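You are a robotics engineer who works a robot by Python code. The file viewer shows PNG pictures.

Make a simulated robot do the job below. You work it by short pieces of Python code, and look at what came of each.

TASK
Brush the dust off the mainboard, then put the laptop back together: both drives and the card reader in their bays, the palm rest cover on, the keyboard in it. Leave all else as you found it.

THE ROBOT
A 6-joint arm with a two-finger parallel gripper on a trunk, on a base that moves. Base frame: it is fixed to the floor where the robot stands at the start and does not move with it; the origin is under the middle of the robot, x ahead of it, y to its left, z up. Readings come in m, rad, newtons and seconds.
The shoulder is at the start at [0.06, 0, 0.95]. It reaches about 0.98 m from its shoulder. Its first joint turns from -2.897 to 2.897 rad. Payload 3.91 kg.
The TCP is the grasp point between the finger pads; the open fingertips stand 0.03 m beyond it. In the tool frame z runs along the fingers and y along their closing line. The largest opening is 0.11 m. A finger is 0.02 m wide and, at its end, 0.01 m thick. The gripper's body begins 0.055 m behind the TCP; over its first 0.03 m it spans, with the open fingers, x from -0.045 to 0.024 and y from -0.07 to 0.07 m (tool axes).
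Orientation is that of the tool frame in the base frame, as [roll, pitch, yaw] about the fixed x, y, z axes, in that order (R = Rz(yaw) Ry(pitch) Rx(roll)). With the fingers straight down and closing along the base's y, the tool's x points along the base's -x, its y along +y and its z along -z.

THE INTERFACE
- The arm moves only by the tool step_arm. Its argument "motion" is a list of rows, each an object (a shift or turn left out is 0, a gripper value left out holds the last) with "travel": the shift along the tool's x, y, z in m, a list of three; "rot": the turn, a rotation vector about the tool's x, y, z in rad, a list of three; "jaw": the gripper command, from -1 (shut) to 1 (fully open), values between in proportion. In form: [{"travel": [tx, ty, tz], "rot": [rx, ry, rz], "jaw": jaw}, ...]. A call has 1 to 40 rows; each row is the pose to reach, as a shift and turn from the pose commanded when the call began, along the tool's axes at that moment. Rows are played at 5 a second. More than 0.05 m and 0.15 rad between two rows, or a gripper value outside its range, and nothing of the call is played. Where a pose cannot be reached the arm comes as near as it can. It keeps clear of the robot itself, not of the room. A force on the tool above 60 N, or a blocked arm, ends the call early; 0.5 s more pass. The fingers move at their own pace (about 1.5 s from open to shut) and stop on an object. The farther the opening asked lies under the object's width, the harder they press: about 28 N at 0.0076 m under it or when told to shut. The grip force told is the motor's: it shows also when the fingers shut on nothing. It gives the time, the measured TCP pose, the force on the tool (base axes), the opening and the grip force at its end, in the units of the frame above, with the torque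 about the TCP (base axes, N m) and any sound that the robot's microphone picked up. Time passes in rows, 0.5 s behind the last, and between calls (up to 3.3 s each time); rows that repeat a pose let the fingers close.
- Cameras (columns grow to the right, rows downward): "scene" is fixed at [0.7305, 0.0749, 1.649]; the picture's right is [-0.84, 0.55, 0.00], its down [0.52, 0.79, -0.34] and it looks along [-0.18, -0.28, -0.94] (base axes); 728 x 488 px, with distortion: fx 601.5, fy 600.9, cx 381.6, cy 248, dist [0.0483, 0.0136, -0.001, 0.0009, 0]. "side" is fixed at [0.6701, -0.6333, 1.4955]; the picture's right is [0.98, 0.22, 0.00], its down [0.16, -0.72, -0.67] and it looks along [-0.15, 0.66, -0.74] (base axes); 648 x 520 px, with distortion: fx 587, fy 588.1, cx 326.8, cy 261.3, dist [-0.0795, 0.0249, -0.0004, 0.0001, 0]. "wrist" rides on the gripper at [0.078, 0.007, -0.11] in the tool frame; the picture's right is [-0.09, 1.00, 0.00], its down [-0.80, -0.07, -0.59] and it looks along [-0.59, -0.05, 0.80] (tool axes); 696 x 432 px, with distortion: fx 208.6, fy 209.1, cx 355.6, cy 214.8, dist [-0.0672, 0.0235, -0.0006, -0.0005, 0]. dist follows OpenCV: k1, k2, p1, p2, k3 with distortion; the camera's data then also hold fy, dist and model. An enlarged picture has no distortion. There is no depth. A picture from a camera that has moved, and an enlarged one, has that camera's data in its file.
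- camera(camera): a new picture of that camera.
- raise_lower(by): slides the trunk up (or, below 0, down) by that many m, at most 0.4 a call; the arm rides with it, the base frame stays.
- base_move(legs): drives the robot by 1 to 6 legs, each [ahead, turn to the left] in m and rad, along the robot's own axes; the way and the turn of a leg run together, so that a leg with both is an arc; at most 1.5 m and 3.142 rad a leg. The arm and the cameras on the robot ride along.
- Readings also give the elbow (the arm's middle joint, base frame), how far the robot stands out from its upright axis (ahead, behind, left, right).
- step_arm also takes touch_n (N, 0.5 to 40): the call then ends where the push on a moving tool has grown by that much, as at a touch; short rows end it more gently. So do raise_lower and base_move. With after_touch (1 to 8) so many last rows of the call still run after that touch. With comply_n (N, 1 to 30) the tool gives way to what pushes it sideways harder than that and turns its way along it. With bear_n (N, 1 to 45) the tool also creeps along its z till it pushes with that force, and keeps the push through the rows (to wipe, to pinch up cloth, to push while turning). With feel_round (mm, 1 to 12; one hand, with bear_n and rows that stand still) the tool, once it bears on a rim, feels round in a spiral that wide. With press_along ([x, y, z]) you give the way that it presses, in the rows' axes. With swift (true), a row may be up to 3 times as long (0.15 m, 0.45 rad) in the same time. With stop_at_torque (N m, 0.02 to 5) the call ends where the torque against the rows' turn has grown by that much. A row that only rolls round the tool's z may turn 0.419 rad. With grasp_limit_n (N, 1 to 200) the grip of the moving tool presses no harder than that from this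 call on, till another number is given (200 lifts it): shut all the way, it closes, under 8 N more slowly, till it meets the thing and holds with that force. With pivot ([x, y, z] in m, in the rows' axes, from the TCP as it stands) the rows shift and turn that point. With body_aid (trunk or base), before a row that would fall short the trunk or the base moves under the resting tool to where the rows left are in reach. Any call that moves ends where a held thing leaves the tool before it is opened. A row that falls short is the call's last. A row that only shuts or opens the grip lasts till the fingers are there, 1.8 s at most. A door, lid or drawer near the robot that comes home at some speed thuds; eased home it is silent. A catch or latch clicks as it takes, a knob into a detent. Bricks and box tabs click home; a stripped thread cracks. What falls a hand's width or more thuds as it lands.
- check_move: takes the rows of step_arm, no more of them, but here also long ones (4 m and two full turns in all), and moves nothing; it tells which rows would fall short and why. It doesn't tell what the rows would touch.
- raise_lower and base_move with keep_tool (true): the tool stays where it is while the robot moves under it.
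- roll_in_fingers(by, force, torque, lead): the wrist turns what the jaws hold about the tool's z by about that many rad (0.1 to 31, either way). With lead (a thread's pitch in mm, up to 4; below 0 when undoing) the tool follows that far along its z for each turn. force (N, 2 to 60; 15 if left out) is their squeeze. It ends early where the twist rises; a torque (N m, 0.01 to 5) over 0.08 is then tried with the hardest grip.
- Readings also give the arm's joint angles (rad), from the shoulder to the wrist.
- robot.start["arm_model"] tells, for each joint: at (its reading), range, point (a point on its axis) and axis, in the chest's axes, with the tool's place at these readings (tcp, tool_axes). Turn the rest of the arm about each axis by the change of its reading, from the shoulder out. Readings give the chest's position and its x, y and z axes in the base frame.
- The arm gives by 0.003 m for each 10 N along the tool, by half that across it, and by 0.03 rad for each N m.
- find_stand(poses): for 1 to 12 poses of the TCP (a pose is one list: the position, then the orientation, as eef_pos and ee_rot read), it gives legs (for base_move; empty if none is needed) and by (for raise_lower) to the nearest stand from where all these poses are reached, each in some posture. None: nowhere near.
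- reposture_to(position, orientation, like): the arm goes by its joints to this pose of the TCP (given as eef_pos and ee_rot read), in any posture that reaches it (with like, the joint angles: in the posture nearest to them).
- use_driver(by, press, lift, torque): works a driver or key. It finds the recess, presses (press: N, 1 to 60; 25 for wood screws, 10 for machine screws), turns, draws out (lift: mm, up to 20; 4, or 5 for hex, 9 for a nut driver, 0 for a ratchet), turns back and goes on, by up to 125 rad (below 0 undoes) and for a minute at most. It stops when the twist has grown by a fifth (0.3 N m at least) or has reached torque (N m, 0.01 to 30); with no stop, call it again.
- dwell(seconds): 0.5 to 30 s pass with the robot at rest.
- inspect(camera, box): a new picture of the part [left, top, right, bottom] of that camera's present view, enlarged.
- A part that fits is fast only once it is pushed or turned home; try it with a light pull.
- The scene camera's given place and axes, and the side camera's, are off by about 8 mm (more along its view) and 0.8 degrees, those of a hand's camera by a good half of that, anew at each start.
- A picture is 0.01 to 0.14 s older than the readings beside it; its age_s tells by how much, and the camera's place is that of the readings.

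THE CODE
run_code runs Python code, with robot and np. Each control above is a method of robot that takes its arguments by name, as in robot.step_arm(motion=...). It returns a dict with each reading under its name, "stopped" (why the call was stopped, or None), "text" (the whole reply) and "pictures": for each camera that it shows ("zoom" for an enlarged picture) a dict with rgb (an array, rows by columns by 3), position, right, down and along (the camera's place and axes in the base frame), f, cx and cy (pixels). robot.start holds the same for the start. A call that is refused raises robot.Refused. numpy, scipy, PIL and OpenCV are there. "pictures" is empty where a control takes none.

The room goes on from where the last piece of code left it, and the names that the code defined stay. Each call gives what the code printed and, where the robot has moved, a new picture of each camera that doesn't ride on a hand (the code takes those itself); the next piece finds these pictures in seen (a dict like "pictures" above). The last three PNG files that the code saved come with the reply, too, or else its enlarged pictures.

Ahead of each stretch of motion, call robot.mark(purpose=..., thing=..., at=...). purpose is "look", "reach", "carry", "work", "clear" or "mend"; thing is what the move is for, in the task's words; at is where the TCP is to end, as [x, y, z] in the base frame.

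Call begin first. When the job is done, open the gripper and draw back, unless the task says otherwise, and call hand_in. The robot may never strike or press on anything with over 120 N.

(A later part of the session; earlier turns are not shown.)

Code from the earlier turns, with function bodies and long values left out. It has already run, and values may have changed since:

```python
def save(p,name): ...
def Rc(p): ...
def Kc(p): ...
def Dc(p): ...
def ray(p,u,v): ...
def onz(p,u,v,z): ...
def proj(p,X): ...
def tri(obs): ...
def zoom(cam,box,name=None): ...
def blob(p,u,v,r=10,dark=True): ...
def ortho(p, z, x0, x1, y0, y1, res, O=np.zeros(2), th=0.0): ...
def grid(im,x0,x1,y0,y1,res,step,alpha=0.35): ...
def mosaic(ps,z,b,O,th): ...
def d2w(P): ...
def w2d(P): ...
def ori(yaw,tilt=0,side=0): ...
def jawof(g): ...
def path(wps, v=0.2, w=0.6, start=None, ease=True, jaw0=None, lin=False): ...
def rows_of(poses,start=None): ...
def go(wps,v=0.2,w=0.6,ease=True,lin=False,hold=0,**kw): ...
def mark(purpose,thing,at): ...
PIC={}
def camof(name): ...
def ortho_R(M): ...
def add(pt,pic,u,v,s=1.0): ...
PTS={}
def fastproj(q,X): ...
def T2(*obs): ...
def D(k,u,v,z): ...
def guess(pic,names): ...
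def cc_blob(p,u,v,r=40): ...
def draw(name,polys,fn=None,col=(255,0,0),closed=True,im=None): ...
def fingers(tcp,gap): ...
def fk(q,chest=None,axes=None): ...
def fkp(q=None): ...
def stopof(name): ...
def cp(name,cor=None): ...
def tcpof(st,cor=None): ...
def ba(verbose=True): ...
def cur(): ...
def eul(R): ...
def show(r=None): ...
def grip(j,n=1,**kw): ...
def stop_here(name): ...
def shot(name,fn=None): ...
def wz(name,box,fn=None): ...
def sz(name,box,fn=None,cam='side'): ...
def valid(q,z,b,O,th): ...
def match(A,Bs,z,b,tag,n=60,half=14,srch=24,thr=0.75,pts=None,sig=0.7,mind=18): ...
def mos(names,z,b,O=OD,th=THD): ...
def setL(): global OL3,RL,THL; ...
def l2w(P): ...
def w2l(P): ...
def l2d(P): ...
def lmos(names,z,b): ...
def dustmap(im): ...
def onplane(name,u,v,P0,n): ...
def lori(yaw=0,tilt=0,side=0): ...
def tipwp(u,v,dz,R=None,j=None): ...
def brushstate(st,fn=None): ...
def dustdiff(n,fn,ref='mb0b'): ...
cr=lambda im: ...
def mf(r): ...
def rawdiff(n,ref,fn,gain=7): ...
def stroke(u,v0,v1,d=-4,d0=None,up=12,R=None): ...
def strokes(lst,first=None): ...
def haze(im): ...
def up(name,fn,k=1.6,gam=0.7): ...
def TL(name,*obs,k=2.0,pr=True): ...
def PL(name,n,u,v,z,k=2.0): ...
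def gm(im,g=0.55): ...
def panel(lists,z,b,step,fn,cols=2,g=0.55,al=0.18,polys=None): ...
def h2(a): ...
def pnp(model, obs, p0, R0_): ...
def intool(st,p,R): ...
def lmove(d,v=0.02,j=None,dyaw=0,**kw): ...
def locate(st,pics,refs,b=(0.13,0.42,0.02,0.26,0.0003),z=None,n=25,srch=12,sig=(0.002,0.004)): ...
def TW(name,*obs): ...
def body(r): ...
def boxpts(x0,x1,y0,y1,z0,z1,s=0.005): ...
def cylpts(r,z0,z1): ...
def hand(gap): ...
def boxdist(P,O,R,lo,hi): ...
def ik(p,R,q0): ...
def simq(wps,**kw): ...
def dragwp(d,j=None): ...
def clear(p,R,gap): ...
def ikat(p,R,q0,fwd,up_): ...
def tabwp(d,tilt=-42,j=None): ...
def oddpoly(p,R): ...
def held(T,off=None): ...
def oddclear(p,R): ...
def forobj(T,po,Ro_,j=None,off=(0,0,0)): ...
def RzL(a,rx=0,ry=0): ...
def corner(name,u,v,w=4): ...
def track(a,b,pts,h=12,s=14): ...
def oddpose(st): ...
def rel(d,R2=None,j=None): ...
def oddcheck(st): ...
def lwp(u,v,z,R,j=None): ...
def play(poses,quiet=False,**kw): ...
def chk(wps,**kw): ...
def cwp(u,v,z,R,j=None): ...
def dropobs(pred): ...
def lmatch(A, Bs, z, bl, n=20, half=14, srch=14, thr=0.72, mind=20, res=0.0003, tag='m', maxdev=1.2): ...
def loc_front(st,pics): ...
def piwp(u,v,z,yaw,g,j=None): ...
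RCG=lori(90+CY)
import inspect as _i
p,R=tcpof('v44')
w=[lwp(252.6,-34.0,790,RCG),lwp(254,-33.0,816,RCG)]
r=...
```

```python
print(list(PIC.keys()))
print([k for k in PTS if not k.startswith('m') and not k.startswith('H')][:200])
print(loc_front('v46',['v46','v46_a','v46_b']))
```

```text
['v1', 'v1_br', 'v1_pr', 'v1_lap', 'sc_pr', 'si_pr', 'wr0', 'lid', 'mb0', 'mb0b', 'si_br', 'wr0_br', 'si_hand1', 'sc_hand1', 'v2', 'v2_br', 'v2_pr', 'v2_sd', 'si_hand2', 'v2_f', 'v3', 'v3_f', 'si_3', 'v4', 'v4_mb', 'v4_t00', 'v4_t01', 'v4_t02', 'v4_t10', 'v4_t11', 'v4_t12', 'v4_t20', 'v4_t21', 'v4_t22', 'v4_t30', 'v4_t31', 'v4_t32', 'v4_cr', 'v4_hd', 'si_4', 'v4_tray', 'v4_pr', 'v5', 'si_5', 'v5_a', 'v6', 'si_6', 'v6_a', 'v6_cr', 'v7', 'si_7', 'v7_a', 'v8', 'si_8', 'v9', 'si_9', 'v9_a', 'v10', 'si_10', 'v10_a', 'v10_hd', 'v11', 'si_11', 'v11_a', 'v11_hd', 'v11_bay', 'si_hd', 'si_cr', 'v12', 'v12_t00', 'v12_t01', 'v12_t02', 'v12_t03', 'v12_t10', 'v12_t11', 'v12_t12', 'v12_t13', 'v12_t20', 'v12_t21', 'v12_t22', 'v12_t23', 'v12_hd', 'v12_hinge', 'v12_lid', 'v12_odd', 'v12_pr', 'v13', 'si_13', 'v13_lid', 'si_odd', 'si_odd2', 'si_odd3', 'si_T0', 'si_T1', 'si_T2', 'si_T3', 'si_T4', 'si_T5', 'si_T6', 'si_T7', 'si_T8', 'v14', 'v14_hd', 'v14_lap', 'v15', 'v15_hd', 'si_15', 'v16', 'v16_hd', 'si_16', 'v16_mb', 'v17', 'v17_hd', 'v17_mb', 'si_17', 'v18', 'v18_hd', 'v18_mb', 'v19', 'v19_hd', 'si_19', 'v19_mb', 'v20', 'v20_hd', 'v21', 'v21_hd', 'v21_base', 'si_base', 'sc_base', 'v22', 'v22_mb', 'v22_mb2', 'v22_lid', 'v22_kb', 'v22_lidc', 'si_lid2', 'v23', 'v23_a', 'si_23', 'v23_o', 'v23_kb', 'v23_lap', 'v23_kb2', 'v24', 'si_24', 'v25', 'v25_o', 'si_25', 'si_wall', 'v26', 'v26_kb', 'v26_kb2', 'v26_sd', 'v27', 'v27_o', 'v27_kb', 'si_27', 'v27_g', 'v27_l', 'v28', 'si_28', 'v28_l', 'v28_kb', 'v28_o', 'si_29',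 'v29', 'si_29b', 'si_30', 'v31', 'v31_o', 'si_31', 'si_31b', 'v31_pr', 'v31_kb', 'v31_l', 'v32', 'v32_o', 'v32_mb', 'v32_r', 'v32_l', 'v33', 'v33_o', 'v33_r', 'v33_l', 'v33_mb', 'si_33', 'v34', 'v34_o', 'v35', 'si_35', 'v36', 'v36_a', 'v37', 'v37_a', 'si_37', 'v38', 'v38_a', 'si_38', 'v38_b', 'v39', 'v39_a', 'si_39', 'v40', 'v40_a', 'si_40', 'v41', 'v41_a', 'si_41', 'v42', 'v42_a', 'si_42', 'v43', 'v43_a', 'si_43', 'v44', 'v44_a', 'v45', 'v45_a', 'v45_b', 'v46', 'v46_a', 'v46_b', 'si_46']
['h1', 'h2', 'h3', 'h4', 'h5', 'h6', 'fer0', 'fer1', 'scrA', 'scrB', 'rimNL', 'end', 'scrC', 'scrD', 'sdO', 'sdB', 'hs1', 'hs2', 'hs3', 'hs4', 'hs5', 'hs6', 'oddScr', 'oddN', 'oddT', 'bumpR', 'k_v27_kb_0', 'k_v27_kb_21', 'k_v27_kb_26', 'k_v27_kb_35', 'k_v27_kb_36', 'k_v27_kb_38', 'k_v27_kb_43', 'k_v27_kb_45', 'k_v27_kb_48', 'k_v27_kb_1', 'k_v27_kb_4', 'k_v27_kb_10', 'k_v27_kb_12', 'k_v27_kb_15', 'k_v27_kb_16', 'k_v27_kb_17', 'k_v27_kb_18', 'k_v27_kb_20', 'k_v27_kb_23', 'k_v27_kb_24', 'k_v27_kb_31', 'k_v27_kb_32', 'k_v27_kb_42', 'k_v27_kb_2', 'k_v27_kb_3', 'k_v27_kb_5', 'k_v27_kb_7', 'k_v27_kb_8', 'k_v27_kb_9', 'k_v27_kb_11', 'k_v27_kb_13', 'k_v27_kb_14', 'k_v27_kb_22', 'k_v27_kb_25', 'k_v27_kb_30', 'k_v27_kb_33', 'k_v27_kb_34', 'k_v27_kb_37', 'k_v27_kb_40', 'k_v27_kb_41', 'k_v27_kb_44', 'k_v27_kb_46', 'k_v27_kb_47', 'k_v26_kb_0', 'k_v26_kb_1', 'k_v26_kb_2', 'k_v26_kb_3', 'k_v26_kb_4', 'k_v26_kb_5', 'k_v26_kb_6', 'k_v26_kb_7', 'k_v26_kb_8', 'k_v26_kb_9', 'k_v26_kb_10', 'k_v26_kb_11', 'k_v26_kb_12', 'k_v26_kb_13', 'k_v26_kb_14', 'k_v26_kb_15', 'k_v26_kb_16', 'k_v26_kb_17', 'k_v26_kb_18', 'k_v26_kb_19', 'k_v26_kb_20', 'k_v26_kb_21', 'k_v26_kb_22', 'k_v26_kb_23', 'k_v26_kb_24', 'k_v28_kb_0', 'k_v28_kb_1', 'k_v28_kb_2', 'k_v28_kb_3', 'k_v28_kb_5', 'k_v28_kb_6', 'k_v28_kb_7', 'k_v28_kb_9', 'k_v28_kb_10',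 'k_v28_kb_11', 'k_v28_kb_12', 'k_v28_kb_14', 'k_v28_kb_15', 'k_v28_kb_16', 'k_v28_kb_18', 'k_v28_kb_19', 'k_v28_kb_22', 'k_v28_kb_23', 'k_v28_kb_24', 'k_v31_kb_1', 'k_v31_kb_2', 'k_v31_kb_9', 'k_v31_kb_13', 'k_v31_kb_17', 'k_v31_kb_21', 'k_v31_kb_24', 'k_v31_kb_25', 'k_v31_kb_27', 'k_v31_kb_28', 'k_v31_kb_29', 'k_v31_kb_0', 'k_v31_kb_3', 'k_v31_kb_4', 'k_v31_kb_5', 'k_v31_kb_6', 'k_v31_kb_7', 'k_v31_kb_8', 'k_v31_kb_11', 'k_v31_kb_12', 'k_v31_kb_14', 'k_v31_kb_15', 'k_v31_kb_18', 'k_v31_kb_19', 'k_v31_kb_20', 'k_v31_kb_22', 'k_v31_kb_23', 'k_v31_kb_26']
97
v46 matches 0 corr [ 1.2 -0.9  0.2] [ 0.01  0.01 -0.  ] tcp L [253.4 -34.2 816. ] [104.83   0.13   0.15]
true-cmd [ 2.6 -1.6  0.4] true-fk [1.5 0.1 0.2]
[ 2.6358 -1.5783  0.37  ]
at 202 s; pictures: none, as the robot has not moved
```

```python
print(loc_front('v45',['v45','v45_a','v45_b']))
panel([['v45_a','v45_b'],['v36','v36_a'],['v6_cr'],['v4_cr']],0.7577,(0.235,0.385,-0.065,0.005,0.0002),0.01,'a.png',cols=2)
panel([['v45','v45_a'],['v43','v43_a']],0.7675,(0.235,0.39,-0.005,0.065,0.00012),0.01,'b.png',cols=1)
up('v36','c.png',1.8)
```

```text
69
v45 matches 0 corr [ 0.4 -1.   0.4] [ 0.03  0.01 -0.01] tcp L [254.1 -34.6 784.8] [104.82   0.08   0.17]
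true-cmd [ 4.7 -1.3  0.6] true-fk [ 0.9 -0.5  0.4]
[ 4.6679 -1.2658  0.6162]
at 202 s; pictures: a.png, b.png, c.png
```

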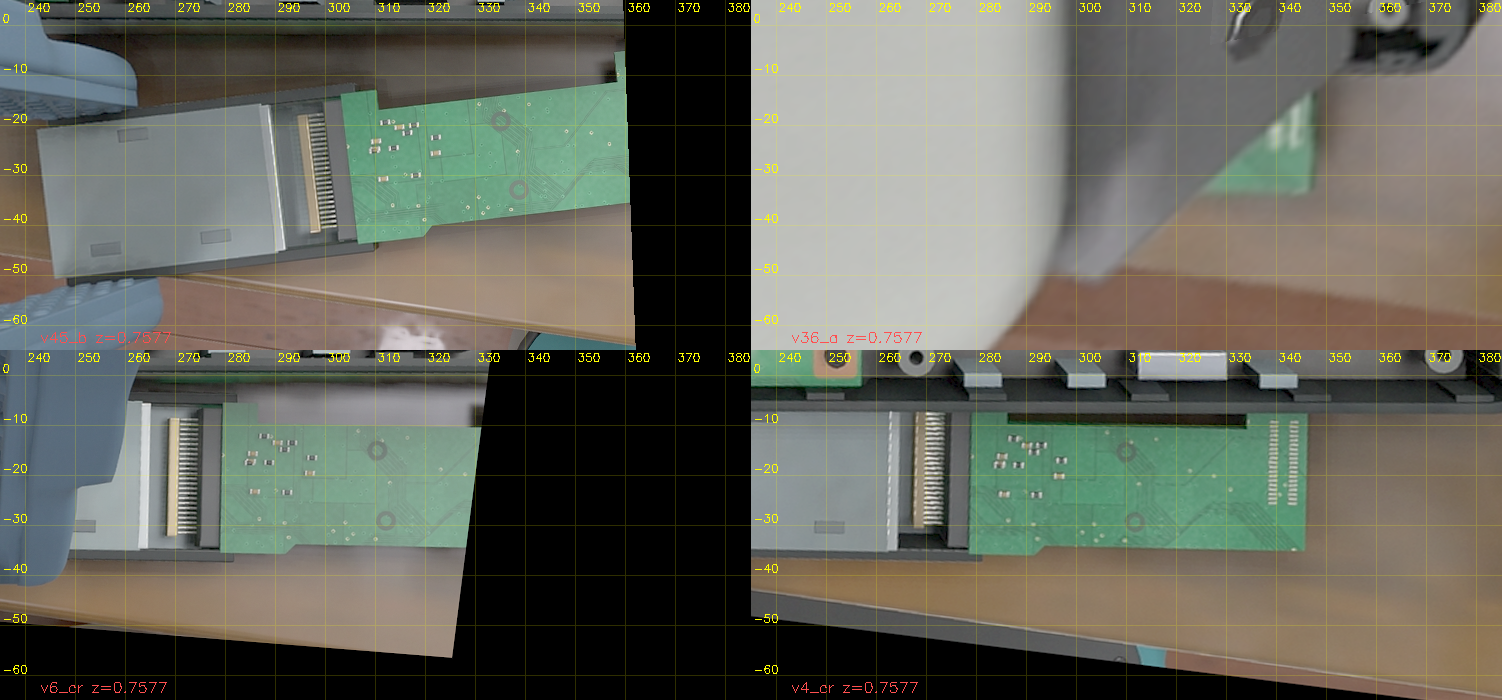

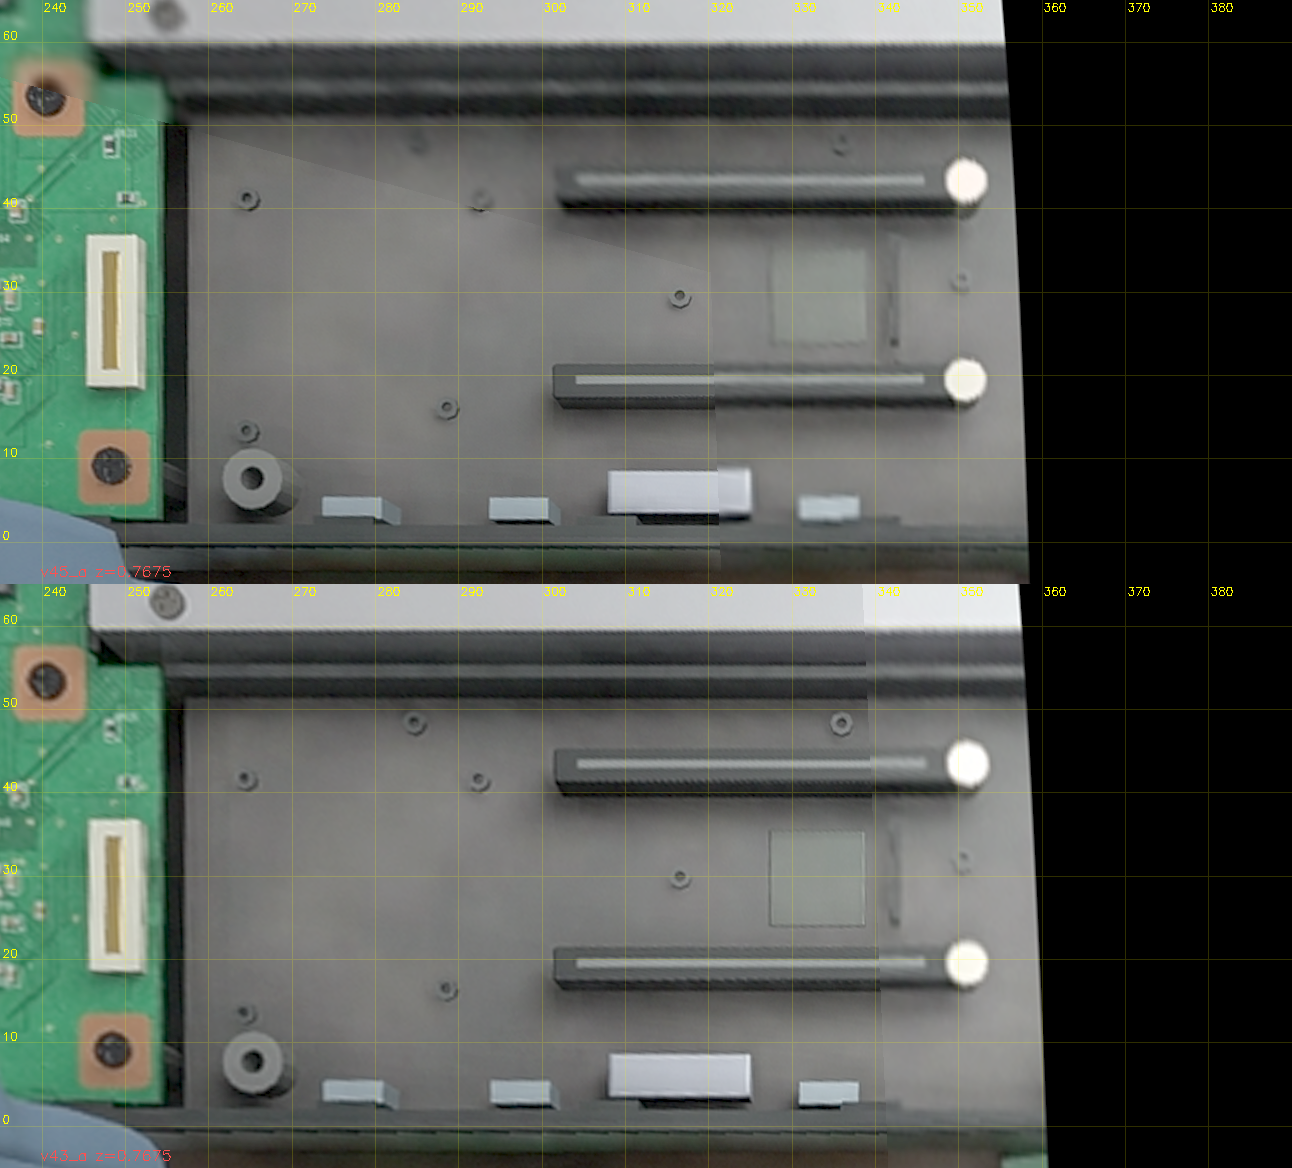

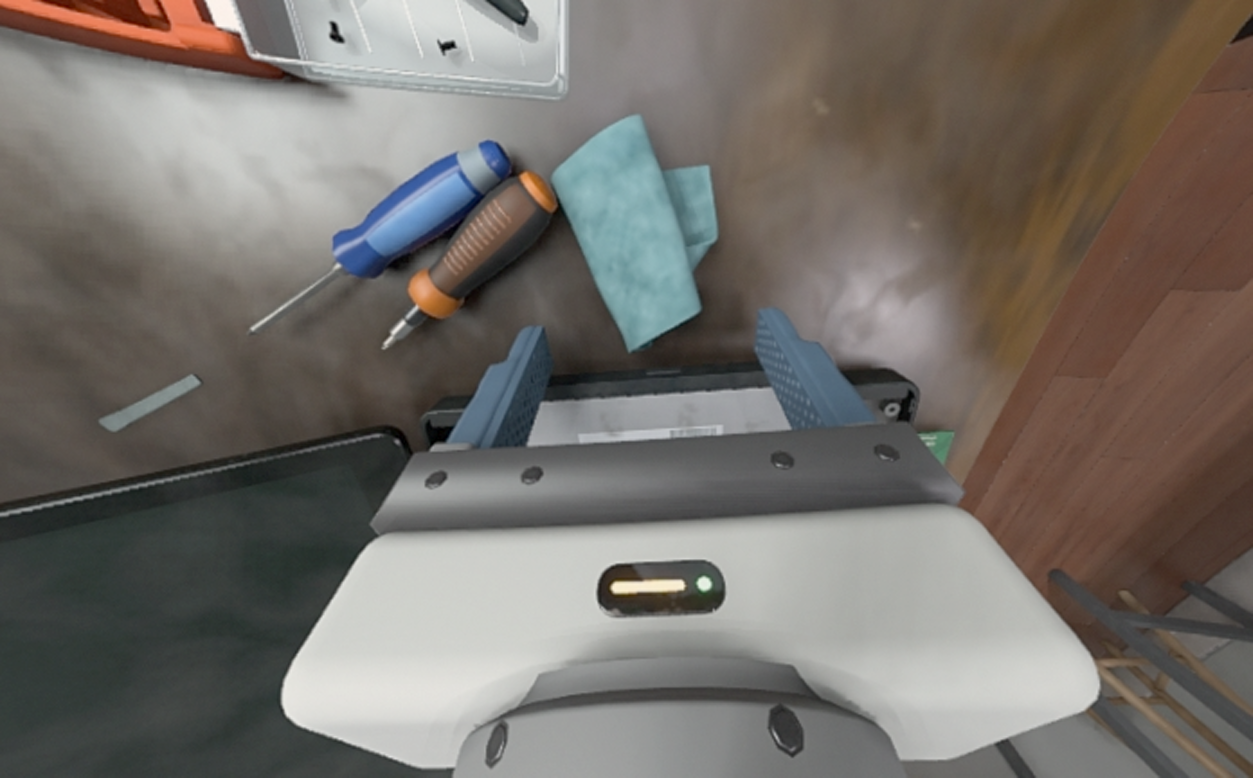

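```python
OFFL=np.array([2.7,-0.6,0.3])
w=[lwp(275,-5,823,lori(60)),lwp(305,25,826,lori(5)),lwp(340,34,823,lori(-50)),lwp(363.4,30.3,812,lori(-89.7))]
print(chk(w)); simq(w)
```

```text
would fall short: row 28, 29, 30 (row 28: joint 6 at its end (1 is at the shoulder); short by 0.002 m and 0.89 rad; another posture of the arm reaches the last pose; with body_aid the robot looks for a place from which the rows are in reach)
False
at 202 s; pictures: scene, side
```

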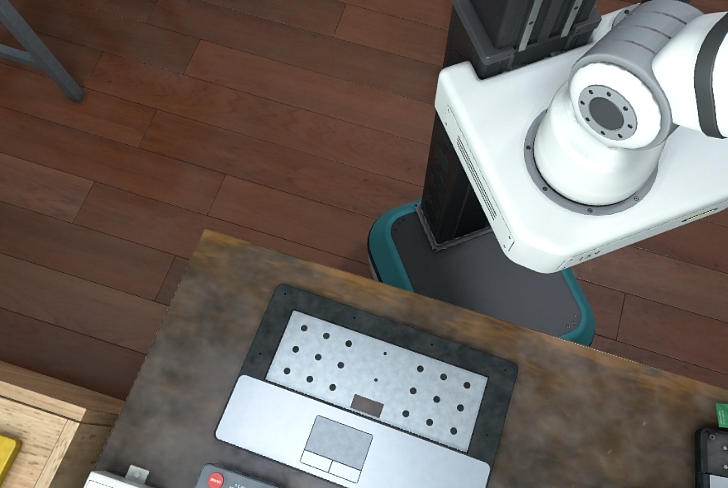

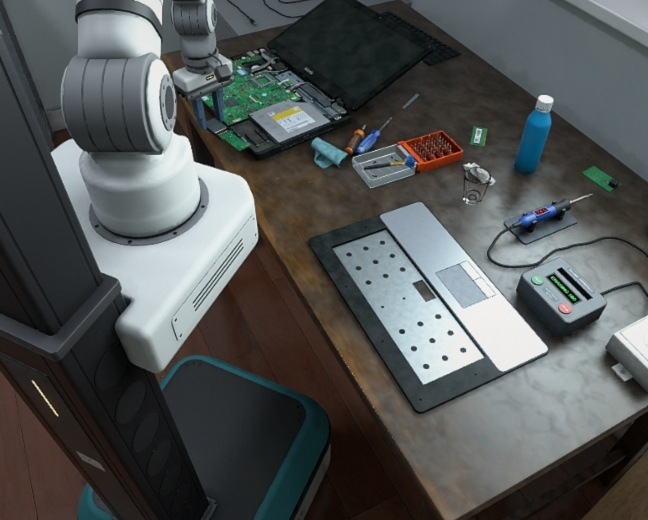

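```python
x=simq(w); print(type(x)); print(np.round(np.array(x),3) if not isinstance(x,tuple) else [np.round(np.array(a),3) for a in x])
am=robot.start['arm_model']
print([ (j['range']) for j in am['joints']] if 'joints' in am else am)
```

```text
<class 'numpy.ndarray'>
[[-0.401  0.769  0.     2.126 -0.     0.247 -0.671  0.   ]
 [-0.371  0.762  0.     2.127 -0.     0.253 -0.47   0.   ]
 [-0.342  0.756  0.     2.128 -0.     0.258 -0.261  0.   ]
 [-0.315  0.753  0.     2.128 -0.     0.26  -0.051  0.   ]
 [-0.289  0.751  0.     2.127 -0.     0.263  0.16   0.   ]
 [-0.264  0.749  0.     2.127 -0.     0.265  0.373  0.   ]
 [-0.242  0.747  0.     2.131 -0.     0.264  0.588  0.   ]
 [-0.222  0.745  0.     2.138 -0.     0.258  0.806  0.   ]
 [-0.202  0.743  0.     2.148 -0.     0.25   1.023  0.   ]
 [-0.182  0.741  0.     2.16   0.     0.24   1.241  0.   ]
 [-0.165  0.74   0.     2.175  0.     0.227  1.461  0.   ]
 [-0.151  0.739  0.     2.192  0.     0.211  1.684  0.   ]
 [-0.137  0.743  0.     2.207  0.     0.191  1.908  0.   ]
 [-0.124  0.75   0.     2.222  0.     0.17   2.126  0.   ]
 [-0.119  0.754  0.     2.227  0.     0.16   2.214  0.   ]
 [-0.119  0.754  0.     2.227  0.     0.16   2.214  0.   ]]
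{'at': [0.84858, 0.06336, 0.0, 2.12058, -0.00017, 0.95784, -0.8484], 'range': [[-2.86234, 2.86234], [-1.46608, 2.05949], [0.0, 0.0], [0.03491, 2.56563], [-2.86234, 2.86234], [-2.00713, 2.00713], [-3.00197, 3.00197]], 'point': [[0.06, 0.0, -0.1598], [0.06, 0.0, 0.0002], [0.065, -0.0057, 0.1199], [0.1016, -0.0473, 0.397], [0.18, -0.1363, 0.3598], [0.3161, -0.2907, 0.215], [0.3161, -0.2907, 0.145]], 'axis': [[0.0, 0.0, -1.0], [0.7503, 0.6611, 0.0], [0.0, 0.0, 0.0], [0.7503, 0.6611, 0.0], [0.5407, -0.6137, -0.5753], [0.7503, 0.6611, -0.0001], [-0.0001, 0.0, -1.0]], 'slides': [False, False, False, False, False, False, False], 'tcp': [0.3161, -0.2907, 0.01], 'tool_axes': [[-1.0, 0.0001, 0.0001], [0.0001, 1.0, 0.0], [-0.0001, 0.0, -1.0]]}
at 202 s; pictures: none, as the robot has not moved
```

```python
for ye in [-60,-70,-75,-80,-85,-89.7]:
    w=[lwp(275,-5,823,lori(60)),lwp(305,25,826,lori(5)),lwp(340,34,823,lori(-50)),lwp(363.4,30.3,812,lori(ye))]
    print(ye,end=' '); chk(w)
for ue in [300,320,340,350]:
    w=[lwp(265,-5,823,lori(60)),lwp(280,25,826,lori(5)),lwp(ue-10,34,823,lori(-50)),lwp(ue,30.3,812,lori(-89.7))]
    print('u',ue,end=' '); chk(w)
rows=path([lwp(275,-5,823,lori(60)),lwp(305,25,826,lori(5)),lwp(340,34,823,lori(-50)),lwp(363.4,30.3,812,lori(-89.7))])
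print(type(rows),len(rows)); print(rows[-6:])
```

```text
-60 every row is in reach
-70 every row is in reach
-75 every row is in reach
-80 every row is in reach
-85 would fall short: row 28, 29 (row 28: joint 6 at its end (1 is at the shoulder); short by 0.002 m and 0.96 rad; another posture of the arm reaches the last pose; with body_aid the robot looks for a place from which the rows are in reach)
-89.7 would fall short: row 28, 29, 30 (row 28: joint 6 at its end (1 is at the shoulder); short by 0.002 m and 0.89 rad; another posture of the arm reaches the last pose; with body_aid the robot looks for a place from which the rows are in reach)
u 300 would fall short: row 28, 29, 30 (row 28: joint 6 at its end (1 is at the shoulder); short by 0.001 m and 0.89 rad; another posture of the arm reaches the last pose; with body_aid the robot looks for a place from which the rows are in reach)
u 320 would fall short: row 28, 29, 30 (row 28: joint 6 at its end (1 is at the shoulder); short by 0.001 m and 0.89 rad; another posture of the arm reaches the last pose; with body_aid the robot looks for a place from which the rows are in reach)
u 340 would fall short: row 28, 29, 30 (row 28: joint 6 at its end (1 is at the shoulder); short by 0.001 m and 0.89 rad; another posture of the arm reaches the last pose; with body_aid the robot looks for a place from which the rows are in reach)
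u 350 would fall short: row 28, 29, 30 (row 28: joint 6 at its end (1 is at the shoulder); short by 0.001 m and 0.89 rad; another posture of the arm reaches the last pose; with body_aid the robot looks for a place from which the rows are in reach)
<class 'list'> 30
[(array([0.3295, 0.3149, 0.8201]), array([[-0.9574,  0.2887,  0.    ],
       [ 0.2887,  0.9574,  0.    ],
       [ 0.    ,  0.    , -1.    ]]), -1.0), (array([0.3321, 0.3118, 0.8182]), array([[-0.9165,  0.4001,  0.    ],
       [ 0.4001,  0.9165,  0.    ],
       [ 0.    ,  0.    , -1.    ]]), -1.0), (array([0.3346, 0.3086, 0.816 ]), array([[-0.8626,  0.5058,  0.    ],
       [ 0.5058,  0.8626,  0.    ],
       [ 0.    ,  0.    , -1.    ]]), -1.0), (array([0.3369, 0.3056, 0.8137]), array([[-0.8006,  0.5992,  0.    ],
       [ 0.5992,  0.8006,  0.    ],
       [ 0.    ,  0.    , -1.    ]]), -1.0), (array([0.3384, 0.3036, 0.8122]), array([[-0.7564,  0.6541,  0.    ],
       [ 0.6541,  0.7564,  0.    ],
       [ 0.    ,  0.    , -1.    ]]), -1.0), (array([0.3388, 0.303 , 0.8117]), array([[-0.7408,  0.6717,  0.    ],
       [ 0.6717,  0.7408,  0.    ],
       [ 0.    ,  0.    , -1.    ]]), -1.0)]
at 202 s; pictures: scene, side
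```

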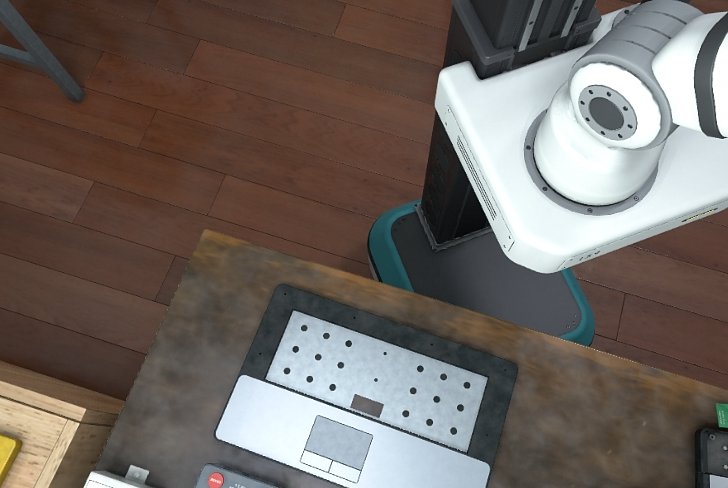

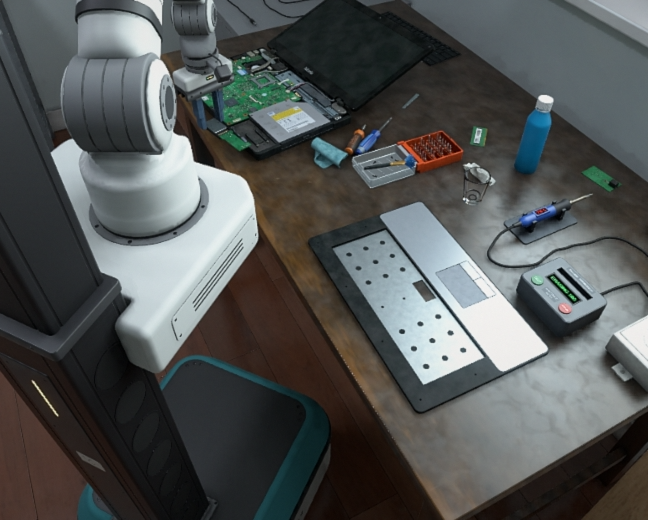

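```python
import dis
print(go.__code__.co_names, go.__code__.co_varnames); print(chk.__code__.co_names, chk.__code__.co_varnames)
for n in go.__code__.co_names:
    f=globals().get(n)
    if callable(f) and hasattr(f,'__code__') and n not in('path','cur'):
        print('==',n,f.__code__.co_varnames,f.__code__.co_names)
dis.dis(go)
```

```text
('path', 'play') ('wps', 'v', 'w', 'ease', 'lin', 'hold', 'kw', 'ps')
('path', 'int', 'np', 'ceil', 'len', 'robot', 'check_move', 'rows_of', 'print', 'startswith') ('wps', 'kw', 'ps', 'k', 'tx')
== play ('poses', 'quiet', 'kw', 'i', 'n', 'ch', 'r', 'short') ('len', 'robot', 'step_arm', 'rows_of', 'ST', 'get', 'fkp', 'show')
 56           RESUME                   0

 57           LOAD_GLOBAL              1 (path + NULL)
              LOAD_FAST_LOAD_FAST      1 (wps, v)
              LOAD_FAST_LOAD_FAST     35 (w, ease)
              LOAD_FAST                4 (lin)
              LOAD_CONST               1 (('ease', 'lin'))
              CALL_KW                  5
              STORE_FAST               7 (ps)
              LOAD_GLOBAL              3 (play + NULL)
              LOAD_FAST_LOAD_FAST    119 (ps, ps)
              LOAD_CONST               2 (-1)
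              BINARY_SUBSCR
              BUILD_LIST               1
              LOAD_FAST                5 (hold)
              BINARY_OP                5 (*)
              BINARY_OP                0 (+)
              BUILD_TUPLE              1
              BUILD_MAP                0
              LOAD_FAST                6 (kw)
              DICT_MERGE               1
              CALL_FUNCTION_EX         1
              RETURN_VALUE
at 202 s; pictures: none, as the robot has not moved
```

```python
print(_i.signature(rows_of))
_rows_of0=rows_of
def rows_of(*a,**k):
    rows=_rows_of0(*a,**k)
    prev=np.zeros(3)
    for r_ in rows:
        rv=np.array(r_['rot'],float); n=np.linalg.norm(rv)
        if n>1e-6:
            alt=rv-2*np.pi*rv/n
            if np.linalg.norm(alt-prev)<np.linalg.norm(rv-prev): rv=alt
        r_['rot']=[float(x) for x in rv]; prev=rv
    return rows
w=[lwp(275,-5,823,lori(60)),lwp(305,25,826,lori(5)),lwp(340,34,823,lori(-50)),lwp(363.4,30.3,812,lori(-89.7))]
print(rows_of(path(w))[-5:])
print(chk(w))
```

```text
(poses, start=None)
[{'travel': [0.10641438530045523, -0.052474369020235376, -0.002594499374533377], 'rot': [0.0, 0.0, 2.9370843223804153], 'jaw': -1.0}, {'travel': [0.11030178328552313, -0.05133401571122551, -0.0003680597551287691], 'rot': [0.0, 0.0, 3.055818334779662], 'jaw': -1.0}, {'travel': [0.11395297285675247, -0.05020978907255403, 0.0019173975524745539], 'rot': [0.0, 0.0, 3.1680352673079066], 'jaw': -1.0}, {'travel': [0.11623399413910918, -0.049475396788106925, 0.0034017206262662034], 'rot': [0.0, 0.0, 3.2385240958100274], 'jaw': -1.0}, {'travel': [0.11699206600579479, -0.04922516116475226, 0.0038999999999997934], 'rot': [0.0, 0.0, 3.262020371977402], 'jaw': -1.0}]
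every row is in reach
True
at 202 s; pictures: scene, side
```

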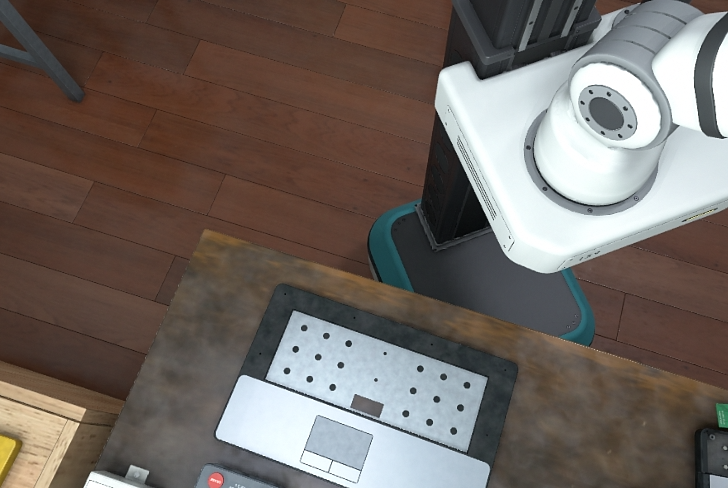

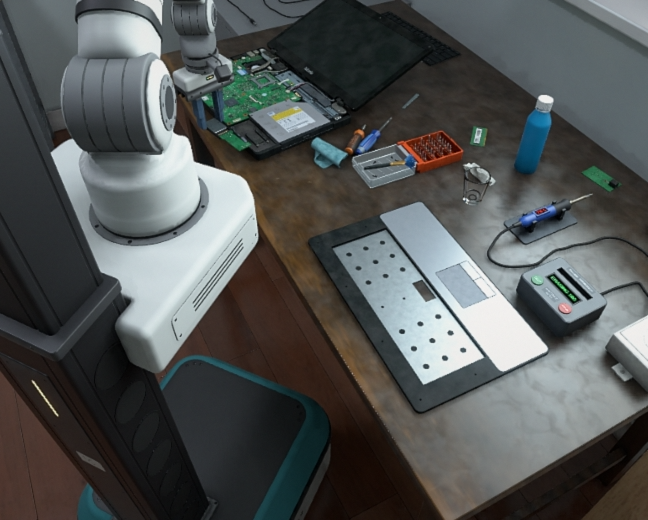

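```python
mark('carry','card reader',lwp(363.4,30.3,801.5,lori(-89.7))[0])
if chk(w):
    r=go(w); show(r)
shot('v47'); wz('v47_a',[280,90,440,230],'a.png'); wz('v47_b',[270,0,450,110],'b.png')
sz('si_47',[205,110,285,175],'c.png')
wz('v47_c',[380,0,600,140])
print(loc_front('v47',['v47','v47_a','v47_b','v47_c']))
```

```text
every row is in reach
t 208.3 cmd [0.51   0.0957 0.8117] [-81.8   0.    0. ] | fk [0.5105 0.0962 0.8109] [-81.9   0.   -0. ] | read [0.5116 0.0957 0.8107] 
   F [ 0.3  0.2 -0.3] T [-0.03 -0.05 -0.01] gap 0.0329 grip 28.9 q [-0.117, 0.756, 0.0, 2.227, -0.003, 0.159, 2.217] stop: None []
t 208.3 cmd [0.51   0.0957 0.8117] [-81.8   0.    0. ] | fk [0.5105 0.0962 0.8109] [-81.9   0.   -0. ] | read [0.5116 0.0957 0.8107] 
   F [ 0.3  0.2 -0.3] T [-0.03 -0.05 -0.01] gap 0.0329 grip 28.9 q [-0.117, 0.756, 0.0, 2.227, -0.003, 0.159, 2.217] stop: None []
14
v47 matches 0 corr [ 1.2 -1.9  0.3] [-0.   -0.    0.01] tcp L [363.4  30.7 811.2] [-81.85   0.04  -0.01]
true-cmd [ 2.7 -0.2 -0.5] true-fk [ 2.2 -0.6  0.3]
[ 2.715  -0.1578 -0.5196]
at 208 s; pictures: scene, side, a.png, b.png, c.png
```

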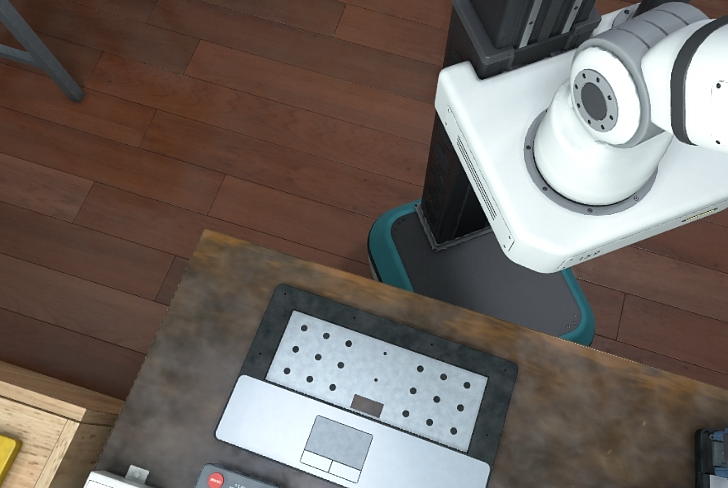

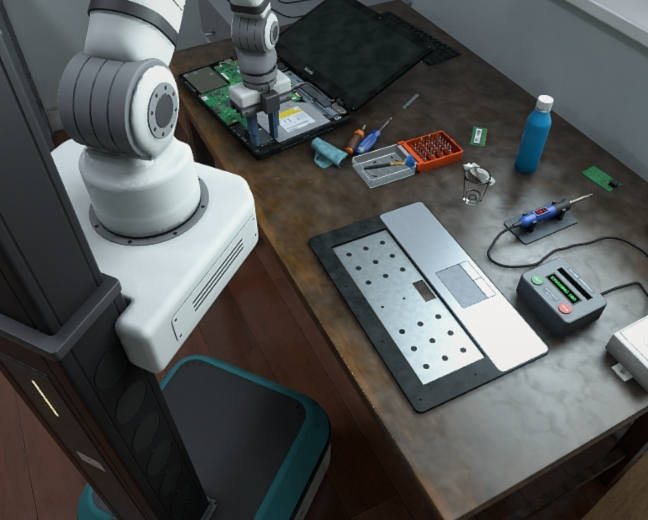

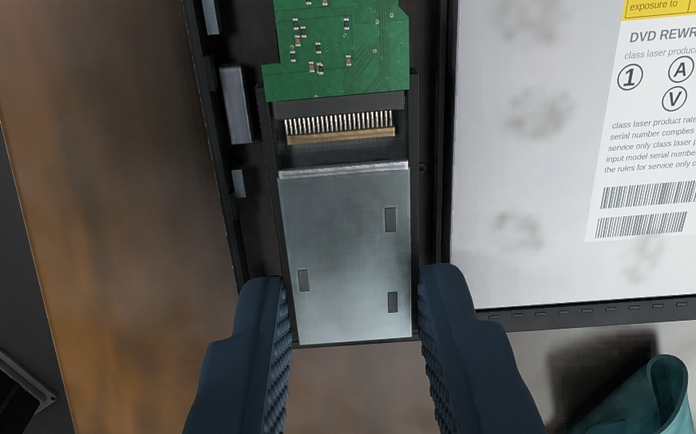

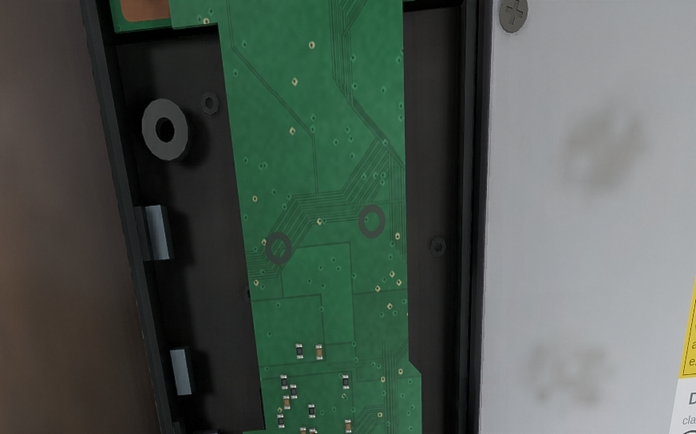

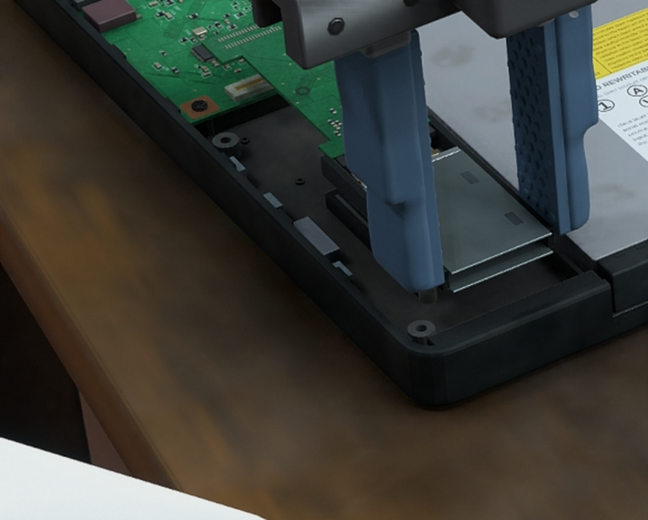

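```python
panel([['v47_a','v47_b']],0.7841,(0.235,0.39,-0.005,0.065,0.00012),0.01,'a.png',cols=1)
panel([['v47','v47_a','v47_b'],['v46','v46_a','v46_b']],0.7675,(0.235,0.39,-0.005,0.065,0.00012),0.01,'b.png',cols=1)
panel([['si_47'],['si_46']],0.7715,(0.235,0.39,-0.005,0.065,0.00012),0.01,'c.png',cols=1)
```

```text
at 208 s; pictures: a.png, b.png, c.png
```

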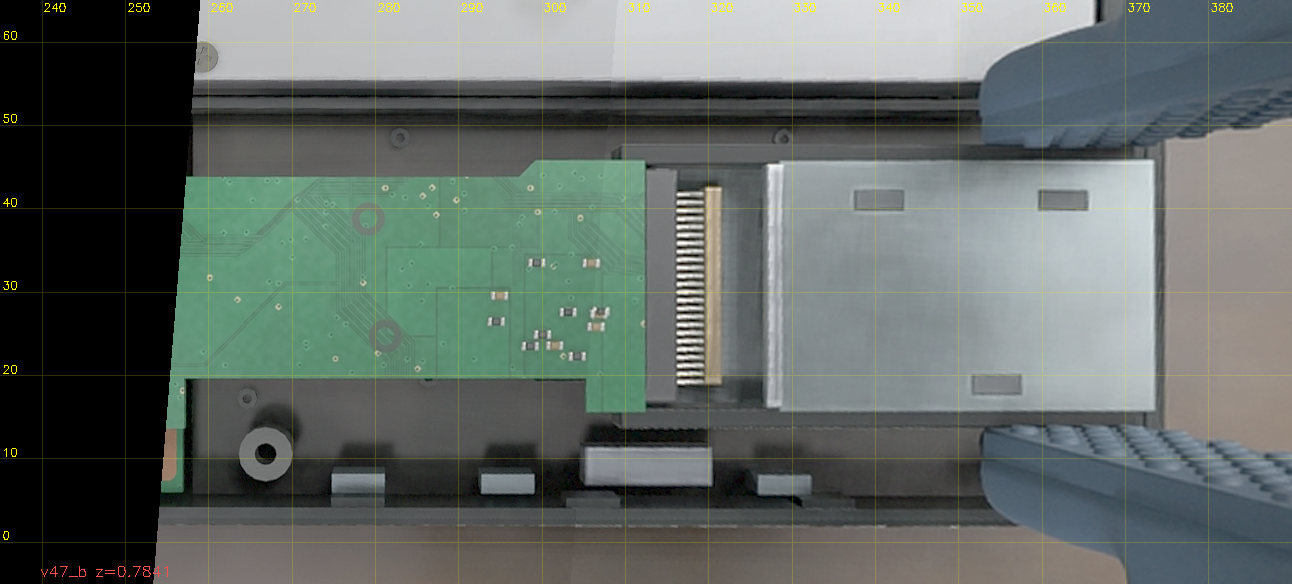

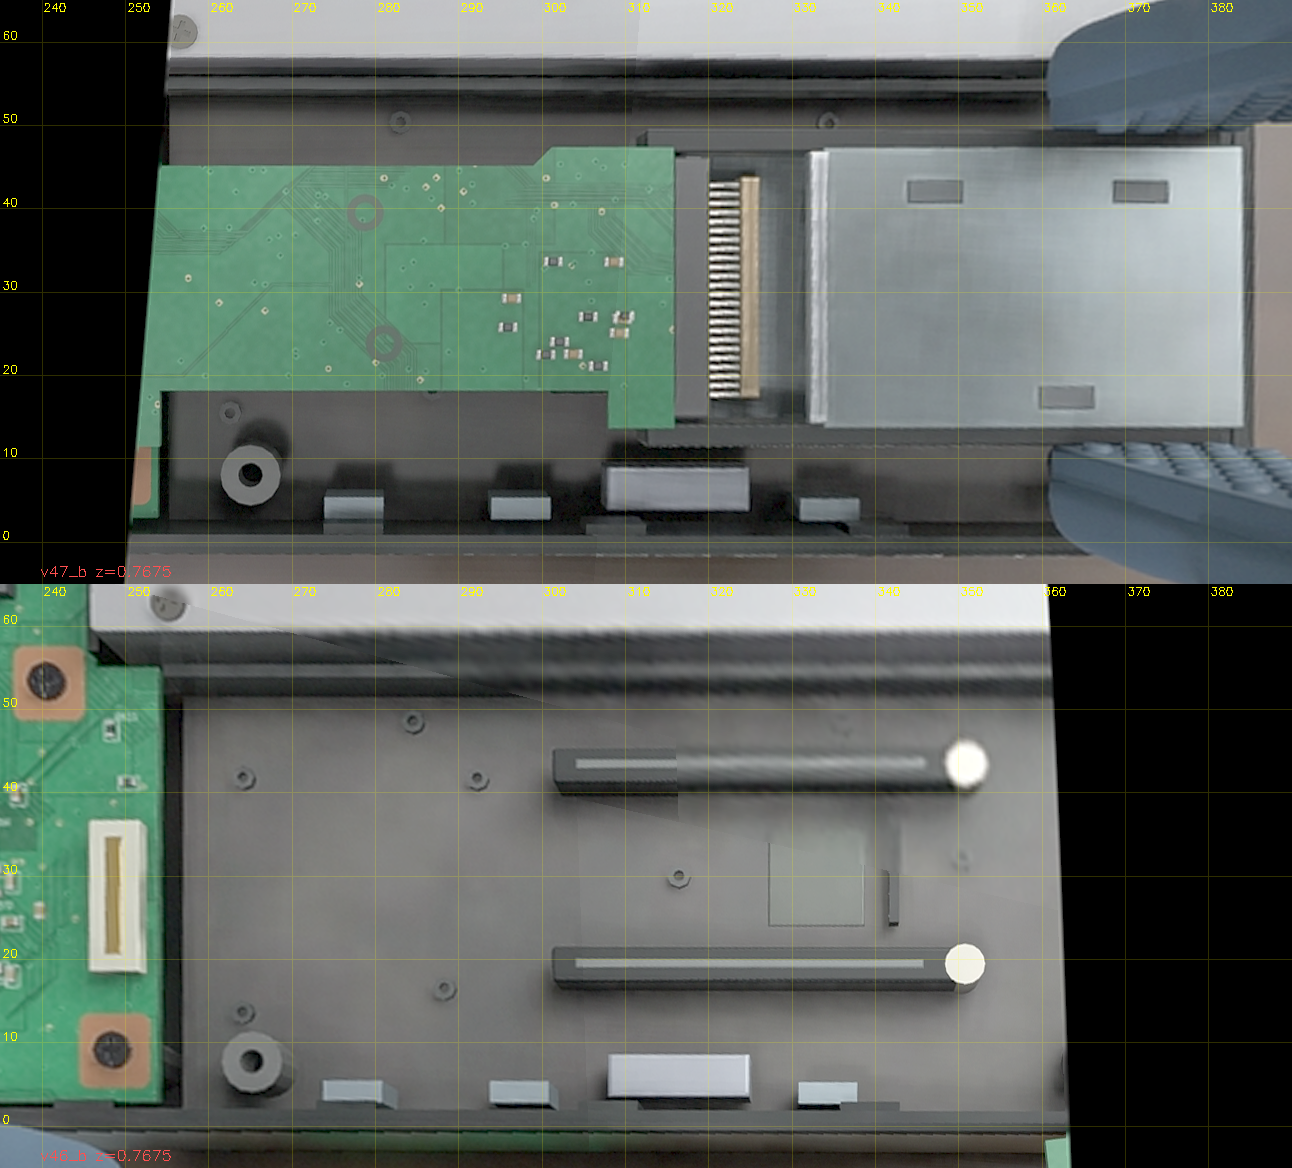

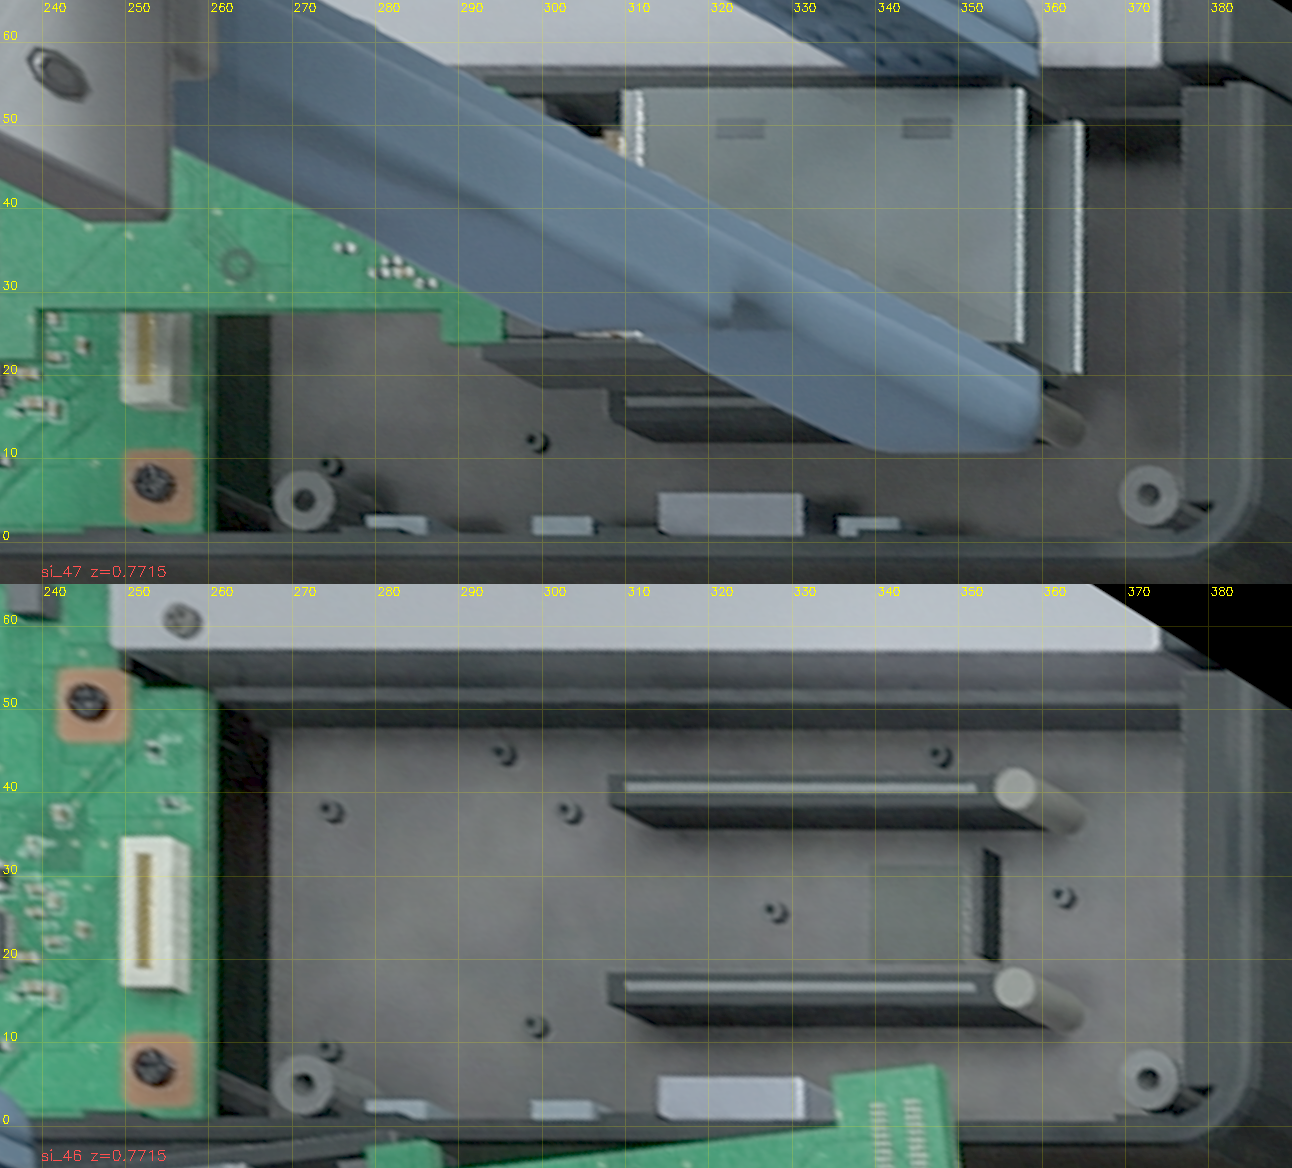

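```python
r=lmove([-0.1,0.45,-10.3],v=0.015,touch_n=2); show(r)
shot('v48'); wz('v48_a',[280,90,440,230],'a.png'); wz('v48_b',[270,0,450,110],'b.png'); wz('v48_c',[380,0,600,140])
sz('si_48',[205,110,285,175],'c.png')
print(loc_front('v48',['v48','v48_a','v48_b','v48_c']))
```

```text
t 209.8 cmd [0.5099 0.0961 0.8014] [-81.8   0.    0. ] | fk [0.511  0.0946 0.8001] [-81.7   0.1  -0.1] | read [0.5101 0.0937 0.8011] 
   F [ 0.4  0.2 -0.6] T [-0.01 -0.01 -0.04] gap 0.0329 grip 27.7 q [-0.119, 0.784, 0.0, 2.222, -0.003, 0.138, 2.217] stop: None []
t 209.8 cmd [0.5099 0.0961 0.8014] [-81.8   0.    0. ] | fk [0.511  0.0946 0.8001] [-81.7   0.1  -0.1] | read [0.5101 0.0937 0.8011] 
   F [ 0.4  0.2 -0.6] T [-0.01 -0.01 -0.04] gap 0.0329 grip 27.7 q [-0.119, 0.784, 0.0, 2.222, -0.003, 0.138, 2.217] stop: None []
10
v48 matches 0 corr [ 1.3 -0.9  0.9] [0.   0.   0.02] tcp L [363.1  29.8 801.1] [-81.73   0.1   -0.1 ]
true-cmd [ 2.5 -1.5 -0.3] true-fk [1.6 0.2 0.9]
[ 2.498  -1.5198 -0.3148]
at 210 s; pictures: scene, side, a.png, b.png, c.png
```

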